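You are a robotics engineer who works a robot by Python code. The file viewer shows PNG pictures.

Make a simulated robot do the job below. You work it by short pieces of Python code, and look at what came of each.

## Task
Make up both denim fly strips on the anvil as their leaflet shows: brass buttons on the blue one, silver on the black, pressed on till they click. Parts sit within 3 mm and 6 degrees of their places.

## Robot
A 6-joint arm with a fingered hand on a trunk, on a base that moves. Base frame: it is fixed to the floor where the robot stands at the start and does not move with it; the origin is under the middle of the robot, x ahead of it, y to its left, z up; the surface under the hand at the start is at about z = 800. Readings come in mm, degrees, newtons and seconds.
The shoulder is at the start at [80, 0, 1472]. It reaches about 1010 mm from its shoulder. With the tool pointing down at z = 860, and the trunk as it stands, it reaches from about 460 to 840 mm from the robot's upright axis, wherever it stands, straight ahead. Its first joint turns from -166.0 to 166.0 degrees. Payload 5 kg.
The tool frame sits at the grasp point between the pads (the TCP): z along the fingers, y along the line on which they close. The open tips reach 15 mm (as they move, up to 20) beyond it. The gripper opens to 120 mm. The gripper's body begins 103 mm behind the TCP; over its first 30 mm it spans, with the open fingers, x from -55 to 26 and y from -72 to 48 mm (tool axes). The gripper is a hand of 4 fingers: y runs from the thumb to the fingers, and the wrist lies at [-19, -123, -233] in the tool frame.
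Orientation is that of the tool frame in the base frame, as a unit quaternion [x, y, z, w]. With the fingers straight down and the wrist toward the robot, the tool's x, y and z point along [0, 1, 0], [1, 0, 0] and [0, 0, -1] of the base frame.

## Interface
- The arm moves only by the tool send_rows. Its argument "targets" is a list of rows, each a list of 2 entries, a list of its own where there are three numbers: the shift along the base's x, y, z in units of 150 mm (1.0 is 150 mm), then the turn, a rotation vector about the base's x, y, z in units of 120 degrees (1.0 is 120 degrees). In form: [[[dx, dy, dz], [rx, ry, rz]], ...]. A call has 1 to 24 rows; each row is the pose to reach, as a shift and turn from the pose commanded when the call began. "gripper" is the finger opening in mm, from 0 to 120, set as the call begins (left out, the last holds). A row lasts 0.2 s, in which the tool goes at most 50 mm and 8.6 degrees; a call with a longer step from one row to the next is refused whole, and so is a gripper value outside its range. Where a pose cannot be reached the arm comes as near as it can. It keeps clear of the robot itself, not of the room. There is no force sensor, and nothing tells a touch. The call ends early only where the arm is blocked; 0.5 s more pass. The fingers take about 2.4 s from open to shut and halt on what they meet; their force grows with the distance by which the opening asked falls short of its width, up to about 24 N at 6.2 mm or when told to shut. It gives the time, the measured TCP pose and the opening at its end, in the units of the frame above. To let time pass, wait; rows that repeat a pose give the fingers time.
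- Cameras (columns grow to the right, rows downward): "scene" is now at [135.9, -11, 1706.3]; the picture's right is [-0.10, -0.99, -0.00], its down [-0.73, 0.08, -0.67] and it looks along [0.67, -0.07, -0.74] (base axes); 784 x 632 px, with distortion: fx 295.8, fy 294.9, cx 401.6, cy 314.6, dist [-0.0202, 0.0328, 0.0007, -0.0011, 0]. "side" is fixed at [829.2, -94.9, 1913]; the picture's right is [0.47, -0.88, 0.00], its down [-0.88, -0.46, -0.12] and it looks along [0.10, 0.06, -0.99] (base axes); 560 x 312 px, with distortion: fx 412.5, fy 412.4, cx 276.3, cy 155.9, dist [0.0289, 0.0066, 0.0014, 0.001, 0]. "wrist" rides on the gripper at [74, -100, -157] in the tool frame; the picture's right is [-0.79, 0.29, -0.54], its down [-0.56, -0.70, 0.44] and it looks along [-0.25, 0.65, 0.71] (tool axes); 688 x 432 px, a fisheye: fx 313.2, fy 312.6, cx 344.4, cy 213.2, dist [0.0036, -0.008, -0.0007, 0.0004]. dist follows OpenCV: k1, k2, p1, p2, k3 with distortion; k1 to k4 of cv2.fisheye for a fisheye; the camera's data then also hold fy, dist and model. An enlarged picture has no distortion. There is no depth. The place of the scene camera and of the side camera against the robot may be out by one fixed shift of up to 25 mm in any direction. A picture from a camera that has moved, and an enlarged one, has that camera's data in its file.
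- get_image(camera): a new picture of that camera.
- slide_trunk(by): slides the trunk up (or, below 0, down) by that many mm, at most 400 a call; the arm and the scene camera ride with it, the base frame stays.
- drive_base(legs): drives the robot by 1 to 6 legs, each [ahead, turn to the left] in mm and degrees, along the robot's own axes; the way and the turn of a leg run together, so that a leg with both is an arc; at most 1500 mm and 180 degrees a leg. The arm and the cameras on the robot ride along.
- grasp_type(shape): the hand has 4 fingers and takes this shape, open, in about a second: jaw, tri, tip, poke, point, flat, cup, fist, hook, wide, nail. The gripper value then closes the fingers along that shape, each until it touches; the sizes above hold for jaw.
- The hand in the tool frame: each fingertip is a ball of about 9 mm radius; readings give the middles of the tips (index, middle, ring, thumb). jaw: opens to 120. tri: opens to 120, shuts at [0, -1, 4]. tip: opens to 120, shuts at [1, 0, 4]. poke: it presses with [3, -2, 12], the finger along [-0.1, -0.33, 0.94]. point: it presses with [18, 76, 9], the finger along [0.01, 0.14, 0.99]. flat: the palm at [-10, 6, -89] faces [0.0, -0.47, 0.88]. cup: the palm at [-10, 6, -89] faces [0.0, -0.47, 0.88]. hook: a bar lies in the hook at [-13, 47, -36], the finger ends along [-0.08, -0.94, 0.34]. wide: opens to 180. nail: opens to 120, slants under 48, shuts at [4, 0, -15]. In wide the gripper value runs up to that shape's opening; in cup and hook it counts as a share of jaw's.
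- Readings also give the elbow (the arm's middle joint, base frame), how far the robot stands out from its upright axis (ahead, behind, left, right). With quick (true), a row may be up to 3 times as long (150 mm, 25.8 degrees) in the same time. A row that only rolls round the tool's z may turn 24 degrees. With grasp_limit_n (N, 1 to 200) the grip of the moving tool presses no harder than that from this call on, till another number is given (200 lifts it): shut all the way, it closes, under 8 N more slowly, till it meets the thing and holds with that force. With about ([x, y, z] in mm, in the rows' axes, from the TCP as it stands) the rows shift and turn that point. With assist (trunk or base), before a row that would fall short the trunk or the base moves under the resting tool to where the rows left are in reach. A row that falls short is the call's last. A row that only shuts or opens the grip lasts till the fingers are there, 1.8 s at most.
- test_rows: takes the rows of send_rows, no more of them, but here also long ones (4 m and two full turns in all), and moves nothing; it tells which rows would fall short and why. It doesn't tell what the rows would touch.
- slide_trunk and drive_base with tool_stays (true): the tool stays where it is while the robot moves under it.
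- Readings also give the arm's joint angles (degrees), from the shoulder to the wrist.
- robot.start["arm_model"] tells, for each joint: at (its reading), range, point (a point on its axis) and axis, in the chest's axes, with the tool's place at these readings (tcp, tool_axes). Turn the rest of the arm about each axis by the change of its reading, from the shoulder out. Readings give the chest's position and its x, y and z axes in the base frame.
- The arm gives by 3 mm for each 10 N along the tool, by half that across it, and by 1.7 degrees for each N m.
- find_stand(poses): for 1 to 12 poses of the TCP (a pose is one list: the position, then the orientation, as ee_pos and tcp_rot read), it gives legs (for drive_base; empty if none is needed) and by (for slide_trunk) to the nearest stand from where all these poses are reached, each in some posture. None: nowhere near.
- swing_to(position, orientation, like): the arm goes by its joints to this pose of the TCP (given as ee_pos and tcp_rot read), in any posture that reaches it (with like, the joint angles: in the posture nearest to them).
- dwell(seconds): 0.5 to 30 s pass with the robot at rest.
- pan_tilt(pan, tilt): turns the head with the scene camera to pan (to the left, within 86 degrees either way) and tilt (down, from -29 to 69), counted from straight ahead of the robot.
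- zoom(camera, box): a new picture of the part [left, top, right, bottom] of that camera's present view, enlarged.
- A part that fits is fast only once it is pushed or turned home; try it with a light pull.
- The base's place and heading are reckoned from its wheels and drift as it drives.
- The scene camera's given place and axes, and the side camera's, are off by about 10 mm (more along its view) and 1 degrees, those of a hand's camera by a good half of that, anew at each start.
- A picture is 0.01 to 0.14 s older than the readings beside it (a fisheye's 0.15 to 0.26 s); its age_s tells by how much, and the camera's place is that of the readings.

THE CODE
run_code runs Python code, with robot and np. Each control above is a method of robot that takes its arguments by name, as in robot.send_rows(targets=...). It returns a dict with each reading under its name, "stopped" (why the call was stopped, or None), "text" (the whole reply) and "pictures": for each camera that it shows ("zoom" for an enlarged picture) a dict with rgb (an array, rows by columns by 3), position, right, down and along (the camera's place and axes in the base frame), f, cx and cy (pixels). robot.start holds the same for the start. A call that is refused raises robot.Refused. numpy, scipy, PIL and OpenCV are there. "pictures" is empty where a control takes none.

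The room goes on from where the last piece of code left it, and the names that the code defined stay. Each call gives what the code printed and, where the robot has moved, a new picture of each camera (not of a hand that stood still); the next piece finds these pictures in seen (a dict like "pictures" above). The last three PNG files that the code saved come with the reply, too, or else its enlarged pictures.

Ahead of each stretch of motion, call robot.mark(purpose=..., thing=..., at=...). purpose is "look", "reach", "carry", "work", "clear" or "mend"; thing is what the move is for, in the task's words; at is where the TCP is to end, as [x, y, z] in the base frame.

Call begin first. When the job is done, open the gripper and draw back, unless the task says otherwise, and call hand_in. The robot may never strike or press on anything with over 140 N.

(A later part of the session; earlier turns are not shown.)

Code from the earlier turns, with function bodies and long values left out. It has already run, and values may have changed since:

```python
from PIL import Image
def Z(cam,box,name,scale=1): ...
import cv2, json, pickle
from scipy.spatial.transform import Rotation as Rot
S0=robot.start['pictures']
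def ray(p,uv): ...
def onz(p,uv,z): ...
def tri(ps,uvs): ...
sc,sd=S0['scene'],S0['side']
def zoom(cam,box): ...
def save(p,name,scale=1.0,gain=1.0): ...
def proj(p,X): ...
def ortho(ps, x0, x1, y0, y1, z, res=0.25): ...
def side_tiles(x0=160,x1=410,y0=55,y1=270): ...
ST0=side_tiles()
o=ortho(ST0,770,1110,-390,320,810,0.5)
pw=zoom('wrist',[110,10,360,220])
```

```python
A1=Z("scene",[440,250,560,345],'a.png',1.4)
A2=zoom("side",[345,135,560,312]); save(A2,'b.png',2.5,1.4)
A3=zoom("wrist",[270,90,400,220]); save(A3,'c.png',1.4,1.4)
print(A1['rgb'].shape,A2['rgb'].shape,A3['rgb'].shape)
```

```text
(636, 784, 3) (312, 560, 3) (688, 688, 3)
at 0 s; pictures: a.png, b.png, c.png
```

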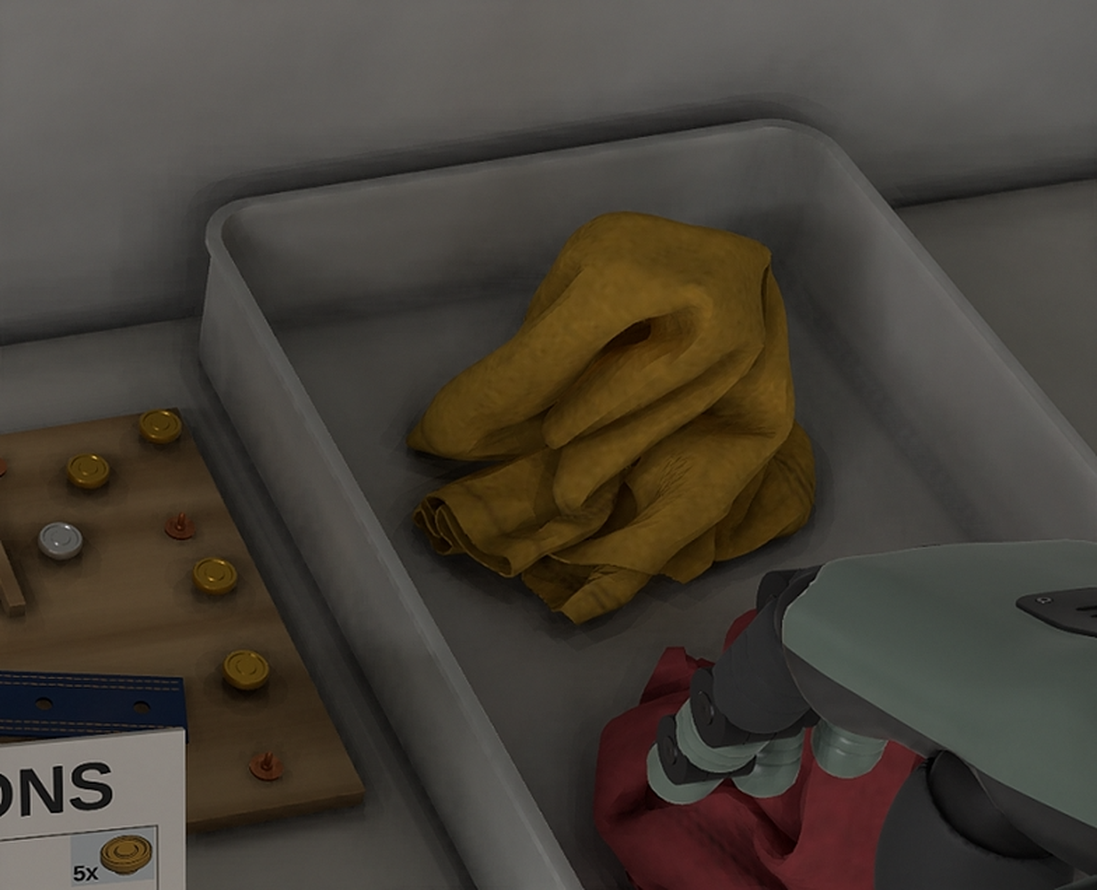

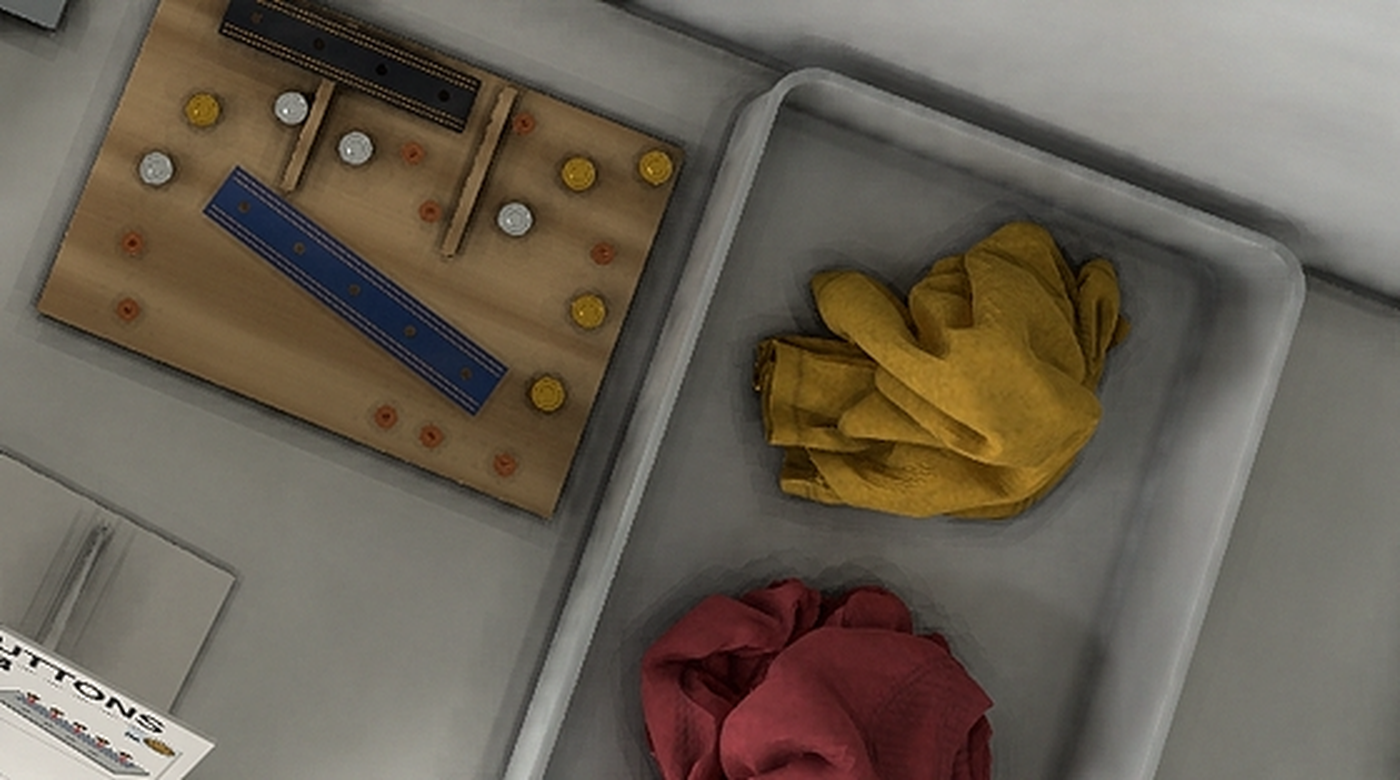

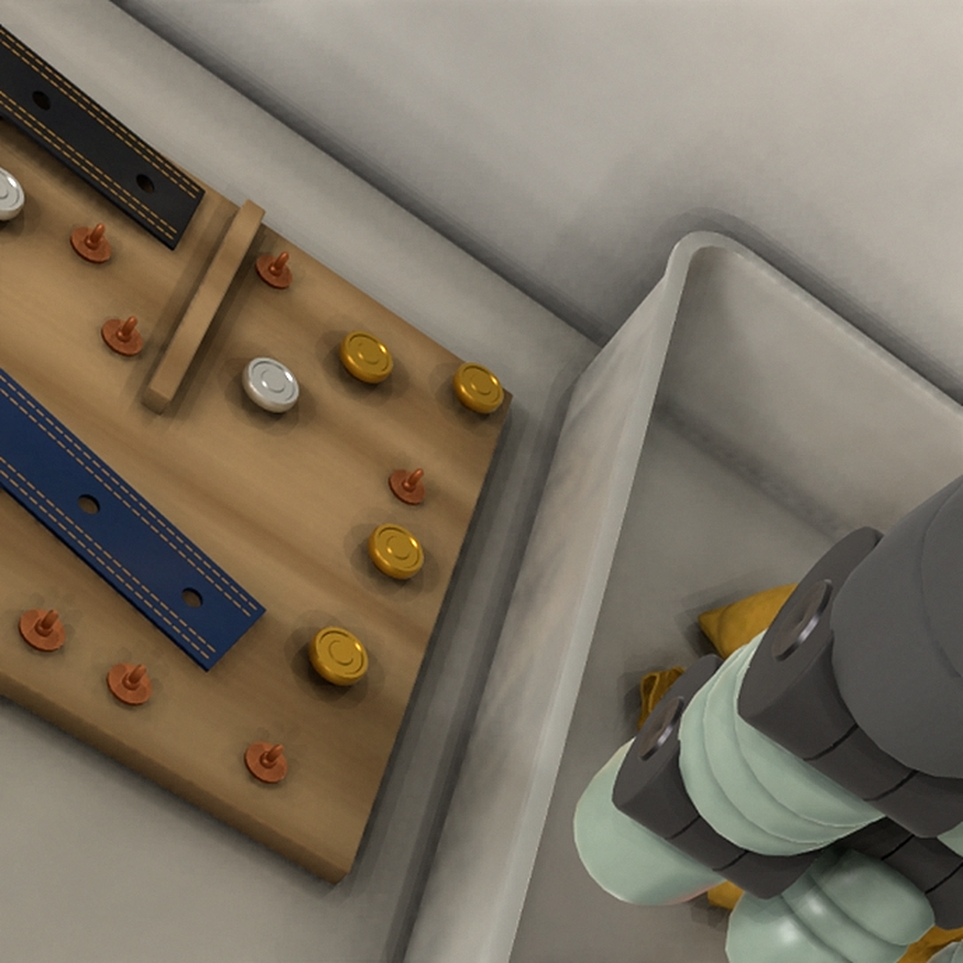

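```python
from scipy.optimize import least_squares
from scipy import ndimage as ndi
def patch(p,c,half=14,res=0.1):
    return ortho([p] if isinstance(p,dict) else p,c[0]-half,c[0]+half,c[1]-half,c[1]+half,c[2],res)
def fitcirc(ps,c,r,dr=2.0,chan=None,sign=0,res=0.1,it=3,arc=None,show=None):
    c=np.array(c,float); half=r+dr+3
    im=patch(ps,c,half,res).astype(float)
    g=im.mean(2) if chan is None else chan(im)
    g=ndi.gaussian_filter(g,1.5)
    cen=np.array([half/res,half/res]); rr=r
    th=np.linspace(0,2*np.pi,90,endpoint=False)
    if arc is not None: th=np.radians(np.arange(arc[0],arc[1],3.))
    for k in range(it):
        d=dr if k==0 else min(dr,0.9)
        rs=np.arange(rr-d,rr+d,0.05)/res
        # angle th in base frame: x = up, y = left
        R_=cen[0]-np.outer(np.cos(th),rs); C_=cen[1]-np.outer(np.sin(th),rs)
        v=ndi.map_coordinates(g,[R_,C_],order=1); dv=np.gradient(v,axis=1)
        dv=np.abs(dv) if sign==0 else dv*sign
        j=dv.argmax(1); pts=np.stack([R_[np.arange(len(th)),j],C_[np.arange(len(th)),j]],1)
        f=least_squares(lambda q:np.linalg.norm(pts-q[:2],axis=1)-q[2],[*cen,rr/res],loss='cauchy',f_scale=1.0)
        cen=f.x[:2]; rr=f.x[2]*res
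    out=np.array([c[0]+half-cen[0]*res,c[1]+half-cen[1]*res,c[2]])
    if show is not None:
        v=np.clip(im*1.6,0,255).astype(np.uint8).copy()
        for q in pts: cv2.circle(v,(int(q[1]),int(q[0])),1,(0,255,0),-1)
        cv2.drawMarker(v,(int(cen[1]),int(cen[0])),(255,0,0),0,10); show.append(cv2.resize(v,(200,200)))
    return out,rr,float(np.median(np.abs(f.fun))*res)
def sheet(L,name,n=6):
    while len(L)%n: L.append(np.zeros_like(L[0]))
    save(np.vstack([np.hstack(L[i:i+n]) for i in range(0,len(L),n)]),name)
m2=lambda c,r:[1110-0.5*r,320-0.5*c,810]
POCK=[m2(*q) for q in [(142,191),(224,182),(306,173),(388,164),(471,155),(195,296),(277,287),(359,278),(441,269)]]
BH=[m2(*q) for q in [(865,404),(947,417),(1028,430),(1109,443),(1191,456)]]
TK=[m2(*q) for q in [(765,505),(798,578),(1129,547),(1187,542),(1280,531),(1272,252),(1118,156),(1015,250),(1065,304)]]
BR=[m2(*q) for q in [(766,322),(1204,179),(1283,129),(1288,322),(1287,433)]]
SI=[m2(*q) for q in [(749,412),(860,270),(952,277),(1161,264)]]
L=[];side0={}
for i,c in enumerate(POCK): side0['P%d'%i]=fitcirc(ST0,c,7.5,sign=1,show=L)
for i,c in enumerate(BH): side0['H%d'%i]=fitcirc(ST0,c,3.5,1.2,chan=lambda im:im[...,2]-im[...,0],sign=1,show=L)
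for i,c in enumerate(TK): side0['T%d'%i]=fitcirc(ST0,c,6.8,1.5,chan=lambda im:(im[...,0]-im[...,1])/(im[...,0]+im[...,1]+5)*255,sign=-1,show=L)
for i,c in enumerate(BR): side0['B%d'%i]=fitcirc(ST0,c,9.3,1.5,chan=lambda im:im[...,1]-im[...,2],sign=-1,show=L)
for i,c in enumerate(SI): side0['S%d'%i]=fitcirc(ST0,c,9.3,1.5,chan=lambda im:im[...,2],sign=-1,show=L)
for k,v in side0.items(): print(k,v[0],round(v[1],2),round(v[2],2))
sheet(L,'a.png',7)
```

```text
P0 [1014.87  249.03  810.  ] 7.41 0.05
P1 [1019.25  208.04  810.  ] 7.4 0.05
P2 [1023.64  167.    810.  ] 7.41 0.05
P3 [1028.11  125.93  810.  ] 7.4 0.05
P4 [1032.59   84.81  810.  ] 7.41 0.05
P5 [962.37 222.58 810.  ] 7.4 0.05
P6 [966.78 181.57 810.  ] 7.4 0.05
P7 [971.18 140.52 810.  ] 7.42 0.05
P8 [975.58  99.48 810.  ] 7.42 0.05
H0 [ 908.35 -112.35  810.  ] 3.39 0.05
H1 [ 901.74 -153.    810.  ] 3.37 0.05
H2 [ 895.15 -193.63  810.  ] 3.4 0.05
H3 [ 888.65 -234.35  810.  ] 3.4 0.05
H4 [ 882.04 -275.12  810.  ] 3.35 0.05
T0 [857.7  -62.92 810.  ] 7.12 0.12
T1 [820.99 -79.22 810.  ] 6.91 0.06
T2 [ 836.81 -244.34  810.  ] 6.91 0.09
T3 [ 839.17 -273.24  810.  ] 6.93 0.06
T4 [ 844.81 -319.38  810.  ] 7.0 0.08
T5 [ 984.17 -315.91  810.  ] 7.15 0.1
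T6 [1032.11 -238.82  810.  ] 7.22 0.1
T7 [ 984.88 -187.49  810.  ] 7.17 0.09
T8 [ 958.03 -212.88  810.  ] 7.05 0.11
B0 [948.76 -62.76 810.  ] 9.55 0.06
B1 [1020.23 -281.57  810.  ] 9.62 0.05
B2 [1045.47 -320.98  810.  ] 9.62 0.08
B3 [ 949.11 -323.32  810.  ] 9.62 0.07
B4 [ 893.9  -323.54  810.  ] 9.56 0.08
S0 [904.05 -54.52 810.  ] 9.32 0.05
S1 [ 975.05 -109.98  810.  ] 9.35 0.05
S2 [ 971.38 -155.77  810.  ] 9.33 0.05
S3 [ 978.04 -260.29  810.  ] 9.37 0.05
at 0 s; pictures: a.png
```

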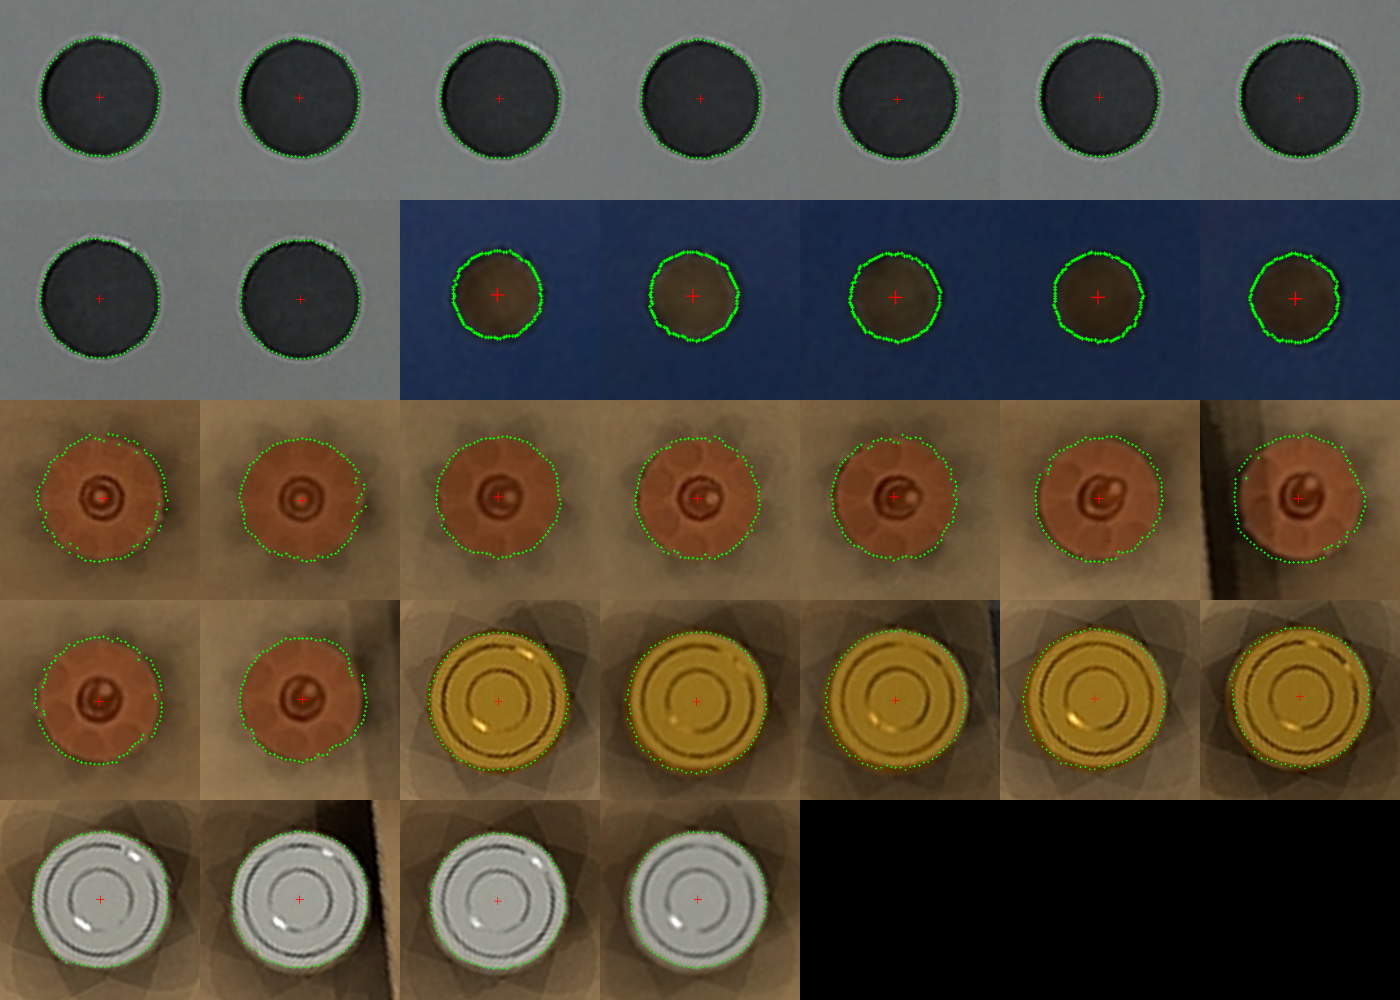

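```python
def tiles(cam,x0,x1,y0,y1,w,h):
    T=[]
    for u in np.arange(x0,x1,w*0.88):
        for v in np.arange(y0,y1,h*0.88):
            T.append(zoom(cam,[u,v,u+w,v+h]))
    return T
SC0=[zoom('scene',[295,270,425,376]),zoom('scene',[370,270,500,376])]
WR0=tiles('wrist',120,330,10,200,90,90)
save(ortho(SC0,770,1110,-390,320,810,0.5),'a.png',gain=1.7)
save(ortho(WR0,770,1110,-390,320,810,0.5),'b.png',gain=1.3)
```

```text
at 0 s; pictures: a.png, b.png
```

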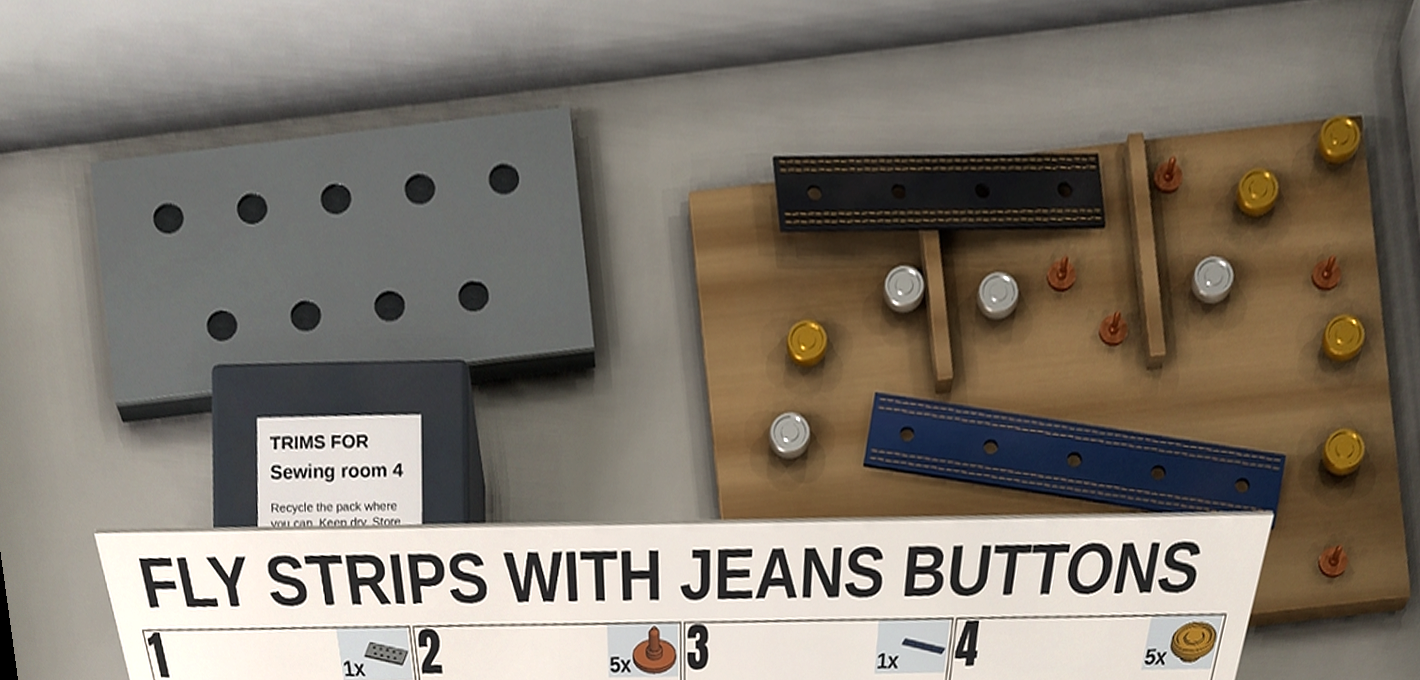

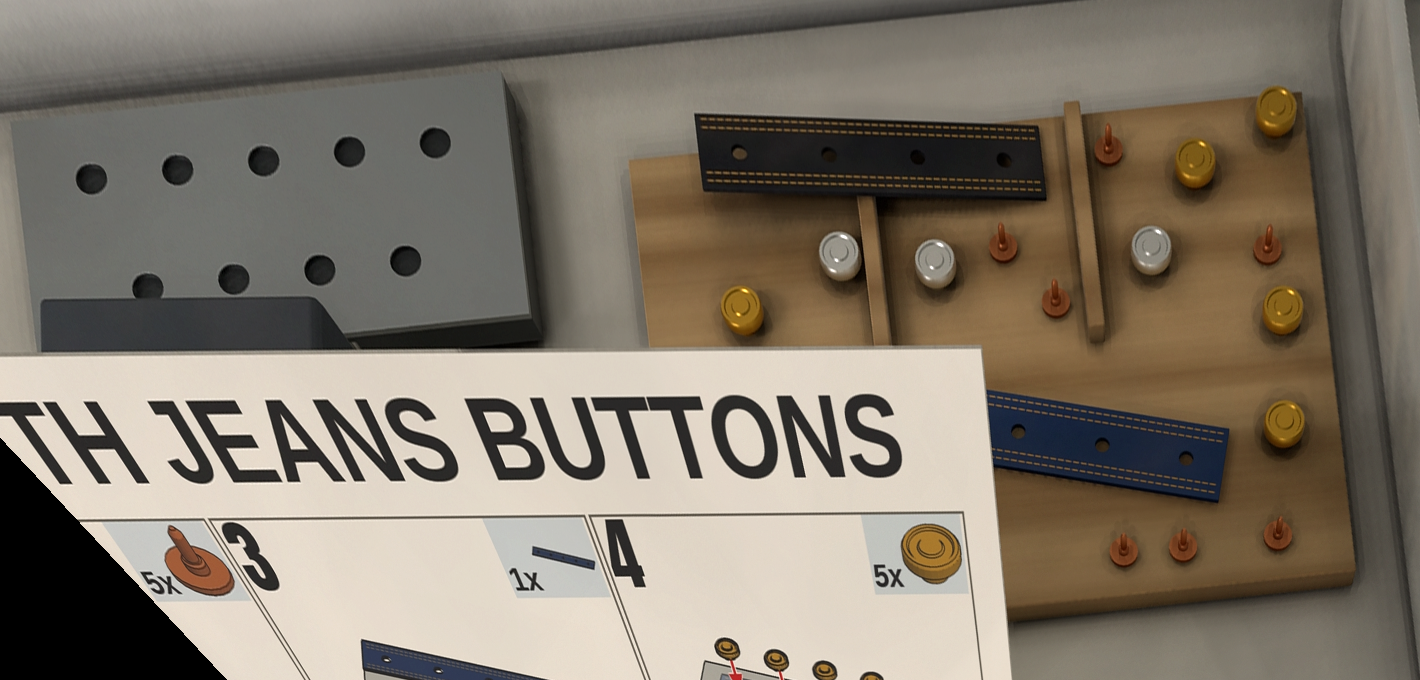

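```python
def camR(p):
    M=np.stack([p['right'],p['down'],p['along']],1); U,_,Vt=np.linalg.svd(M); return U@Vt
def nrm(p,X):
    c=(np.array(X,float)-p['position'])@np.stack([p['right'],p['down'],p['along']],1); return c/np.linalg.norm(c)
OBS=[] # (cam, name, unit ray in camera axes, sigma rad)
def addo(cam,p,name,X,s): OBS.append((cam,name,nrm(p,X),s))
for k,v in side0.items():
    if k[0] in 'PH': addo('side',ST0[0],k,v[0],1.5e-4)
L=[]
scP=[(168,218),(252,208),(336,199),(420,189),(504,179),(222,325),(306,316),(389,306),(473,296)]
wrP=[(91,179),(177,170),(263,161),(349,152),(435,143),None,(233,279),(320,270),(405,261)]
for i in range(9):
    addo('scene',SC0[0],'P%d'%i,fitcirc(SC0,m2(*scP[i]),7.5,sign=1,show=L)[0],2e-4)
    if wrP[i]: addo('wrist',WR0[0],'P%d'%i,fitcirc(WR0,m2(*wrP[i]),7.5,sign=1,show=L)[0],3e-4)
for i,q in enumerate([(907,434),(990,447),(1074,460),(1158,472),(1242,485)]):
    addo('scene',SC0[0],'H%d'%i,fitcirc(SC0,m2(*q),3.5,1.2,chan=lambda im:im[...,2]-im[...,0],sign=1,show=L)[0],4e-4)
for i,q in zip([2,3,4],[(1018,432),(1102,445),(1186,458)]):
    addo('wrist',WR0[0],'H%d'%i,fitcirc(WR0,m2(*q),3.5,1.2,chan=lambda im:im[...,2]-im[...,0],sign=1,show=L)[0],6e-4)
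man={'cBL':[(653,163),(690,193),(629,160)],'cBR':[(1307,96),(1362,116),(1302,93)],'cNR':[(1354,562),(1411,597),(1355,571)],
'K0':[(772,192),(814,192),(739,153)],'K1':[(853,185),(898,191),(829,155)],'K2':[(936,178),(982,191),(918,157)],'K3':[(1018,171),(1065,190),(1004,160)],
'aNR':[(559,320),(594,348),(532,315)],'aFR':[(535,86),(570,106),(501,66)],
'rib2n':[(1106,339),(1156,355),(1097,325)],'rib2f':[(1085,125),(1135,134),(1072,102)],
'boxFR':[(427,428),(463,361),(312,298)],'boxFL':[(185,430),(214,365),(43,300)],
'B0':[(766,322),(807,340),(741,306)],'B1':[(1204,179),(1258,189),(1195,159)],'B2':[(1283,129),(1339,137),(1275,107)],'B3':[(1288,322),(1344,335),(1283,306)],'B4':[(1287,433),(1344,449),(1284,420)],
'S1':[(860,270),(904,285),(839,251)],'S2':[(952,277),(998,292),(935,259)],'S3':[(1161,264),(1213,276),(1151,246)],
'T5':[(1272,252),(1326,275),(1267,249)],'T7':[(1015,250),(1061,277),(1003,248)],'T4':[(1280,531),(1333,563),(1277,535)]}
for k,v in man.items():
    for cam,p,q in zip(['side','scene','wrist'],[ST0[0],SC0[0],WR0[0]],v): addo(cam,p,k,m2(*q),1e-3)
addo('scene',SC0[0],'LTR',m2(1274,511),1e-3); addo('wrist',WR0[0],'LTR',m2(982,348),1e-3); addo('side',A2,'LTR',onz(A2,[214/2.5,744/2.5],1000)[0],1e-3)
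addo('scene',SC0[0],'LTL',m2(95,532),1e-3); addo('side',sd,'LTL',onz(sd,[110.5,207.5],1000)[0],2e-3)
addo('scene',A1,'tubFL',onz(A1,[215/1.4,212/1.4],900)[0],4e-3); addo('side',A2,'tubFL',onz(A2,[790/2.5,76/2.5],900)[0],4e-3); addo('wrist',A3,'tubFL',onz(A3,[690/1.4,238/1.4],900)[0],4e-3)
# fingertips seen from the head
Rt0=Rot.from_quat(robot.start['tcp_rot']).as_matrix(); ft=np.array(robot.start['fingertips'])@Rt0.T+robot.start['ee_pos']
print('index tip proj in A1',proj(A1,ft[0])*1.4,'in A3',proj(A3,ft[0])*1.4)
CAM={'side':ST0[0],'scene':SC0[0],'wrist':WR0[0]}
names=sorted({o[1] for o in OBS}); cams=list(CAM)
def init(n):
    A=np.zeros((3,3));b=np.zeros(3)
    for c,k,d,s in OBS:
        if k==n:
            d=camR(CAM[c])@d;M=np.eye(3)-np.outer(d,d);A+=M;b+=M@CAM[c]['position']
    return np.linalg.solve(A,b)
x0=np.concatenate([np.zeros(21)]+[init(n) for n in names])
def res(x):
    r=[];P=dict(zip(names,x[21:].reshape(-1,3)));C={}
    for i,c in enumerate(cams):
        w=x[6*i:6*i+3];t=x[6*i+3:6*i+6]
        C[c]=(Rot.from_rotvec(np.radians(w)).as_matrix()@camR(CAM[c]),CAM[c]['position']+t+(x[18:21] if c!='wrist' else 0))
        r+=list(w/(0.7 if c!='wrist' else 0.4))+list(t/(8 if c!='wrist' else 4))
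    r+=list(x[18:21]/12)
    for c,k,d,s in OBS:
        v=(P[k]-C[c][1])@C[c][0];v/=np.linalg.norm(v); r+=list((v-d)/s)
    for i in range(1,9): r.append((P['P%d'%i][2]-P['P0'][2])/0.2)
    for i in range(1,5): r.append((P['H%d'%i][2]-P['H0'][2])/0.3)
    return np.array(r)
f=least_squares(res,x0,loss='soft_l1')
print(f.cost,f.x[:21].reshape(-1,3))
P0=dict(zip(names,f.x[21:].reshape(-1,3)))
for k in names: print(k,P0[k])
```

```text
index tip proj in A1 [[607.6  727.15]] in A3 [[677.62 834.3 ]]
8.919859226637513 [[ 0.16  0.61  0.44]
 [-3.98 -3.27 17.97]
 [ 0.66  0.16  0.5 ]
 [ 8.5   3.3  -5.83]
 [-0.49  0.07 -0.13]
 [-0.57 -0.01 -0.66]
 [ 5.63  0.05  6.69]]
B0 [939.8  -61.84 821.82]
B1 [1013.65 -282.46  821.29]
B2 [1039.03 -321.72  821.49]
B3 [ 941.8  -325.22  821.79]
B4 [ 885.72 -325.44  822.3 ]
H0 [ 899.62 -112.16  814.67]
H1 [ 893.21 -153.57  814.68]
H2 [ 886.84 -194.95  814.69]
H3 [ 880.53 -236.42  814.68]
H4 [ 874.1  -277.92  814.64]
K0 [1004.12  -64.24  829.84]
K1 [1008.79 -105.53  825.54]
K2 [1013.28 -147.44  821.3 ]
K3 [1017.74 -188.89  816.96]
LTL [ 653.44  207.28 1066.34]
LTR [ 659.36 -212.9  1067.73]
P0 [1004.84  255.53  817.02]
P1 [1009.57  213.88  817.03]
P2 [1014.3   172.23  817.03]
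P3 [1019.12  130.56  817.03]
P4 [1023.93   88.87  817.02]
P5 [951.77 228.42 817.01]
P6 [956.54 186.76 817.01]
P7 [961.3  145.1  817.01]
P8 [966.07 103.43 817.03]
S1 [ 966.44 -109.32  822.12]
S2 [ 963.31 -155.73  821.74]
S3 [ 970.6  -260.9   821.76]
T4 [ 836.13 -323.25  814.9 ]
T5 [ 977.97 -318.49  814.47]
T7 [ 978.09 -187.95  813.83]
aFR [1058.8    55.81  818.65]
aNR [941.08  42.98 815.88]
boxFL [880.5  216.   875.94]
boxFR [881.55 100.46 876.69]
cBL [1021.11   -3.55  812.85]
cBR [1057.65 -336.14  812.7 ]
cNR [ 820.66 -362.29  812.52]
rib2f [1040.53 -222.34  821.48]
rib2n [ 932.84 -234.11  820.83]
tubFL [1113.05 -355.14  879.84]
at 0 s; pictures: none, as the robot has not moved
```

```python
B1=zoom('wrist',[0,250,180,432]); save(B1,'a.png',1.3,1.6)
B2=zoom('scene',[270,480,460,632]); save(B2,'b.png',1.4,1.8)
B3=zoom('scene',[560,330,784,632]); save(B3,'c.png',1.4,1.6)
print(onz(sc,[340,524],0),onz(sc,[616,457],0))
for z in (100,200,300,400):
    print(z,onz(sc,[[380,542],[420,538],[346,571],[332,611],[442,549]],z)[:,:2].round(0).tolist())
print(robot.find_stand(poses=[[1020,90,815,0.7071,0.7071,0,0],[1005,255,815,0.7071,0.7071,0,0],[1039,-321,815,0.7071,0.7071,0,0]]))
```

```text
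[[376.38 257.24   0.  ]] [[  528.26 -1219.13     0.  ]]
100 [[281.0, 67.0], [276.0, -106.0], [204.0, 210.0], [100.0, 258.0], [230.0, -194.0]]
200 [[272.0, 62.0], [268.0, -100.0], [200.0, 196.0], [103.0, 241.0], [225.0, -183.0]]
300 [[263.0, 57.0], [259.0, -95.0], [196.0, 182.0], [105.0, 224.0], [219.0, -172.0]]
400 [[254.0, 53.0], [250.0, -89.0], [191.0, 168.0], [107.0, 208.0], [213.0, -160.0]]
{'stopped': None, 'text': 'legs: [[0.0, -14.0], [309.2, 0.0], [0.0, 14.0]]\nby: -400.0', 'legs': [[0.0, -14.0], [309.2, 0.0], [0.0, 14.0]], 'by': -400.0, 'pictures': {}}
at 0 s; pictures: scene, wrist, side, a.png, b.png, c.png
```

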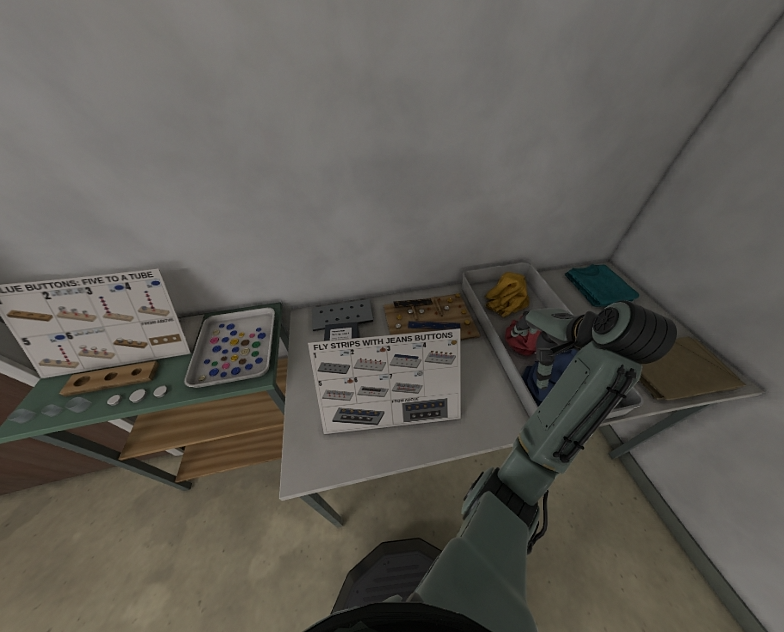

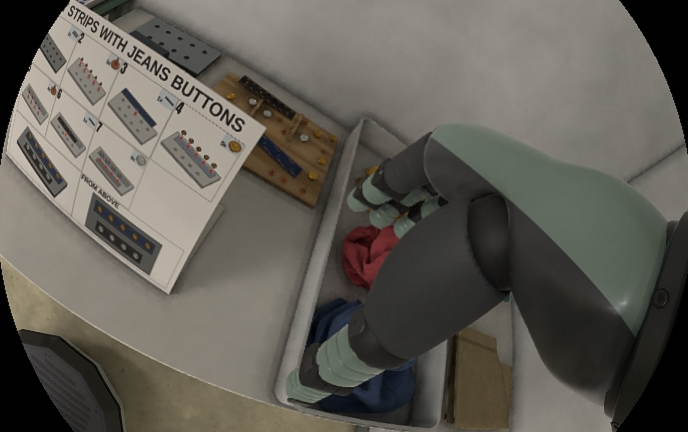

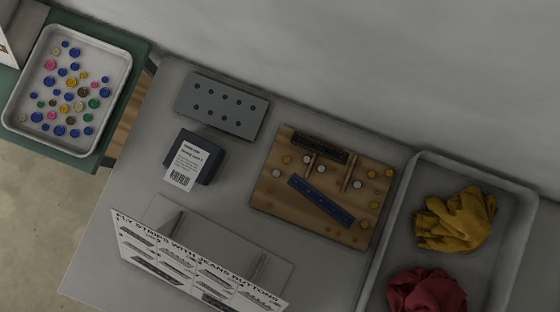

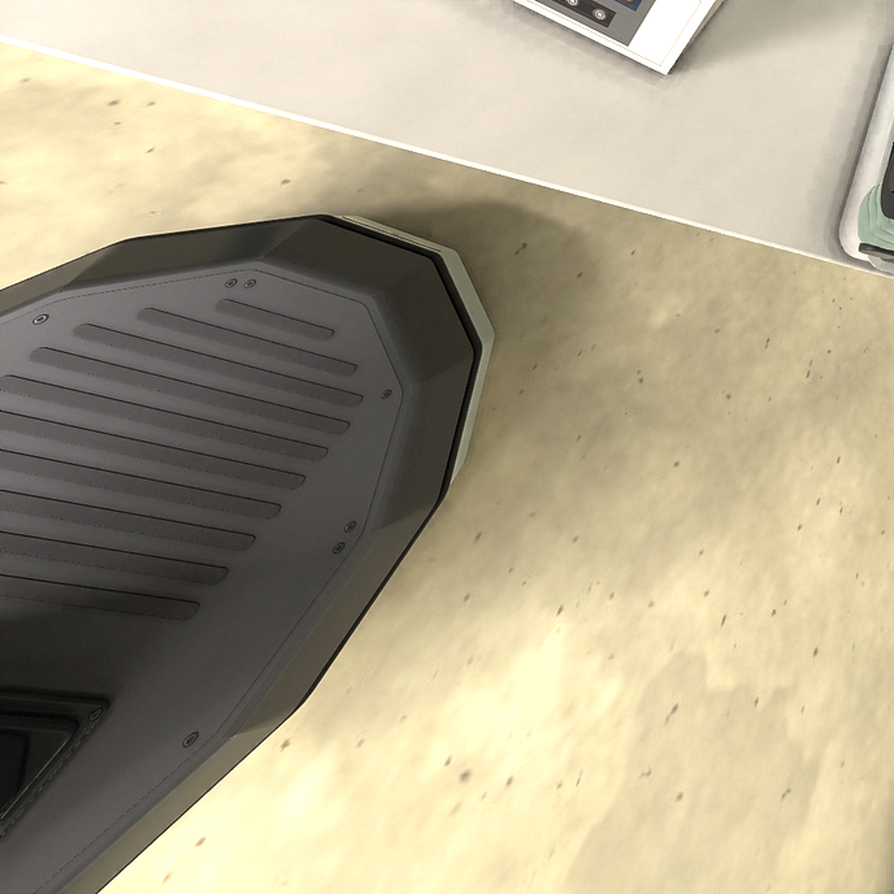

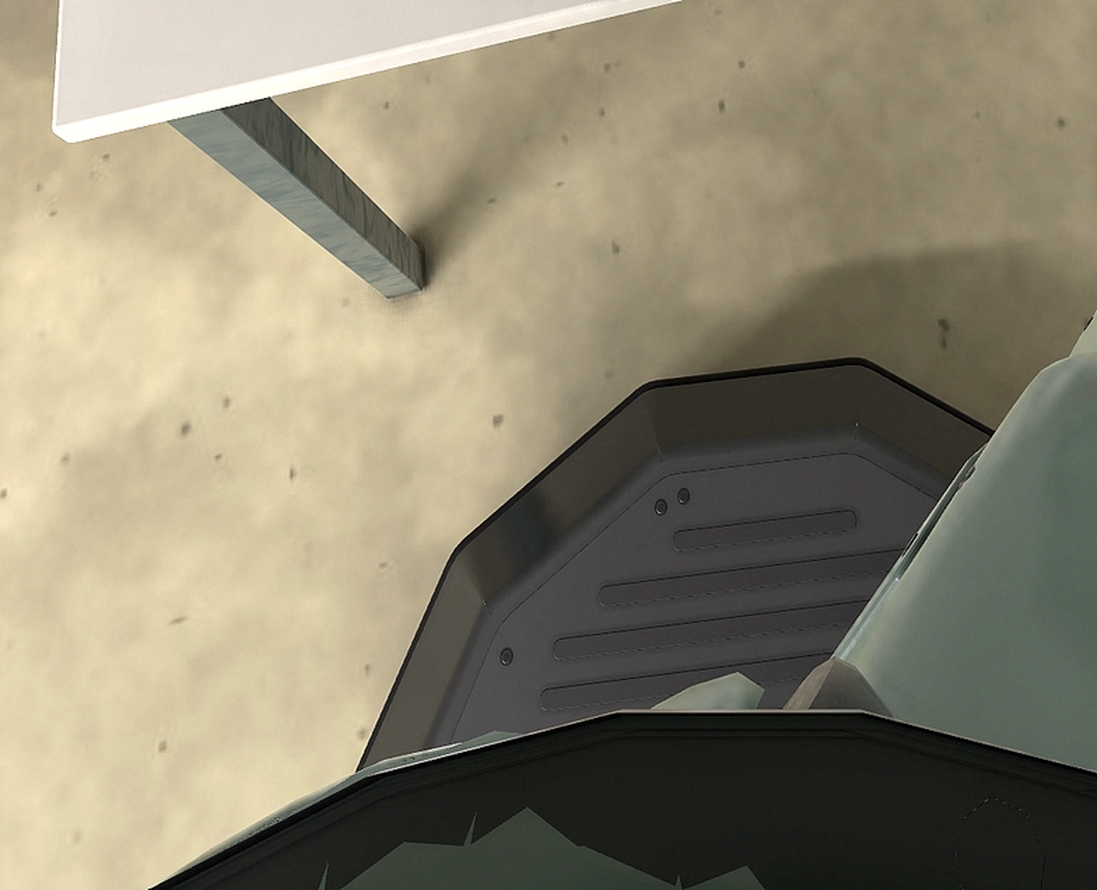

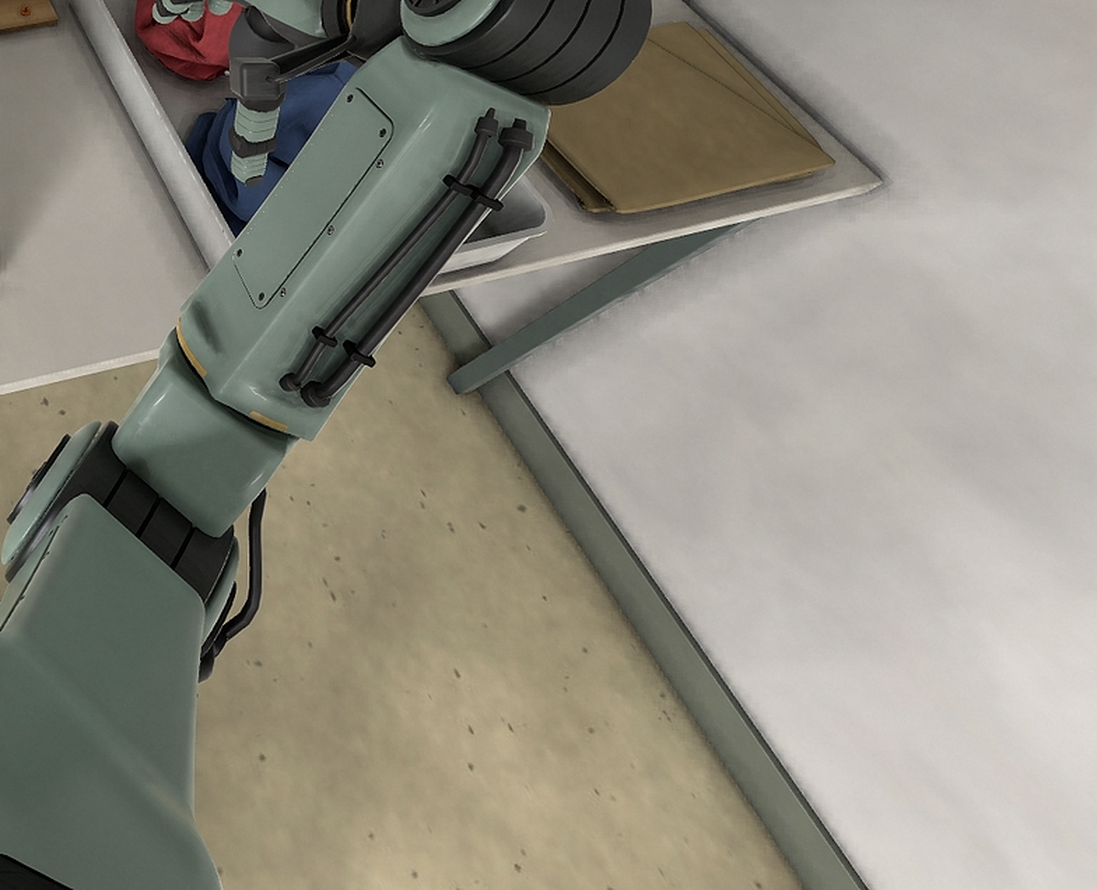

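```python
for a,b in [((233,283),(660,507)),((250,283),(684,495)),((325,215),(648,383)),((437,253),(862,358)),((41,318),(506,657))]:
    print(tri([B1,B2],[np.array(a)/1.3,np.array(b)/1.4]))
for z in (250,300,350):
    print(z,'mast',onz(B1,np.array([[107,702],[0,692],[0,835]])/1.3,z)[:,:2].round().tolist(),'outline',onz(B1,np.array([[125,240],[325,215],[437,253],[482,345],[447,492],[300,707],[100,893]])/1.3,z-40)[:,:2].round().tolist())
print('leg',onz(B2,np.array([[388,298],[424,290],[423,255]])/1.4,0))
print('table corner',onz(B2,np.array([[52,125],[680,0]])/1.4,804))
am=robot.start['arm_model']
print(robot.start['chest position'])
```

```text
(array([207.94,  53.66, 305.5 ]), [13.12, 13.12])
(array([212.43,  38.56, 312.53]), [13.9, 13.9])
(array([277.21,  60.25, 239.83]), [13.68, 13.68])
(array([277.28, -84.08, 244.75]), [16.83, 16.83])
(array([148.85, 149.65, 309.45]), [13.43, 13.43])
250 mast [[-63.0, -124.0], [-64.0, -48.0], [-126.0, -127.0]] outline [[208.0, 211.0], [285.0, 78.0], [286.0, -67.0], [213.0, -199.0], [83.0, -276.0], [-73.0, -276.0], [-170.0, -222.0]]
300 mast [[-41.0, -130.0], [-42.0, -57.0], [-101.0, -133.0]] outline [[217.0, 190.0], [290.0, 63.0], [291.0, -75.0], [222.0, -201.0], [97.0, -275.0], [-51.0, -275.0], [-144.0, -223.0]]
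350 mast [[-19.0, -136.0], [-20.0, -67.0], [-76.0, -139.0]] outline [[225.0, 169.0], [295.0, 48.0], [297.0, -84.0], [230.0, -203.0], [112.0, -273.0], [-30.0, -273.0], [-118.0, -224.0]]
leg [[364.35 269.97   0.  ]
 [366.75 240.91   0.  ]
 [390.74 242.44   0.  ]]
table corner [[337.53 293.18 804.  ]
 [359.82   4.01 804.  ]]
[-0.5, -0.9, 1472.3]
at 0 s; pictures: none, as the robot has not moved
```

```python
AT=np.array(am['at']);PT=np.array(am['point']);AX=np.array(am['axis']);RG=np.array(am['range'])
AX=np.array([a/np.linalg.norm(a) if np.linalg.norm(a)>0 else a for a in AX])
TC=np.array(am['tcp']);TA=np.array(am['tool_axes']).T
def fk(q):
    R=np.eye(3);t=np.zeros(3);Fs=[]
    for i in range(7):
        if i!=2:
            Ri=Rot.from_rotvec(AX[i]*np.radians(q[i]-AT[i])).as_matrix()
            t=t+R@(PT[i]-Ri@PT[i]);R=R@Ri
        Fs.append((R,t))
    return R@TC+t,R@TA,Fs
def joints_xyz(q):
    p,R,F=fk(q); return [F[i][0]@PT[i]+F[i][1] for i in range(7)],[F[i][0]@AX[i] for i in range(7)]
print('wrist in tool',(PT[5]-TC)@TA,'axis7',AX[6]@TA)
print('upper',np.linalg.norm(PT[3]-PT[1]),'fore',np.linalg.norm(PT[5]-PT[3]))
for q4 in (2,5,10,15,20,25,30,40,50):
    J,_=joints_xyz([0,45,0,q4,0,0,0]); print(q4,J[3].round(),J[4].round(),J[5].round(),round(np.linalg.norm(J[5]-J[1]),1))
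A=zoom('scene',[440,270,720,560]); im=np.clip(A['rgb']*1.5,0,255).astype(np.uint8).copy()
ch=np.array(robot.start['chest position']);J,Ax=joints_xyz(AT)
def circ(im,p,X,r,col):
    u=proj(p,X)[0]; d=(X-p['position'])@p['along']; cv2.circle(im,(int(u[0]),int(u[1])),int(p['f']*r/d),col,1)
for s in np.linspace(0,1,6): circ(im,A,ch+J[3]+(J[5]-J[3])*s,50,(255,255,0))
for s in (-50,50):
    circ(im,A,ch+J[5]+Ax[5]*s,40,(255,0,0)); circ(im,A,ch+J[3]+Ax[3]*s,50,(255,0,0))
save(im,'a.png',1.4)
```

```text
wrist in tool [ -19.42 -122.97 -233.05] axis7 [-0.   0.6  0.8]
upper 408.9519653944703 fore 342.0953229729983
2 [ 395.    0. -260.] [ 448.    0. -363.] [ 617.    0. -520.] 748.3
5 [ 395.    0. -260.] [ 454.    0. -360.] [ 631.    0. -508.] 749.7
10 [ 395.    0. -260.] [ 462.    0. -355.] [ 651.    0. -487.] 750.9
15 [ 395.    0. -260.] [ 470.    0. -348.] [ 670.    0. -464.] 750.8
20 [ 395.    0. -260.] [ 477.    0. -341.] [ 687.    0. -439.] 749.2
25 [ 395.    0. -260.] [ 484.    0. -334.] [ 701.    0. -413.] 746.2
30 [ 395.    0. -260.] [ 490.    0. -326.] [ 713.    0. -386.] 741.8
40 [ 395.    0. -260.] [ 500.    0. -308.] [ 730.    0. -329.] 728.8
50 [ 395.    0. -260.] [ 507.    0. -290.] [ 737.    0. -269.] 710.3
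at 0 s; pictures: a.png
```

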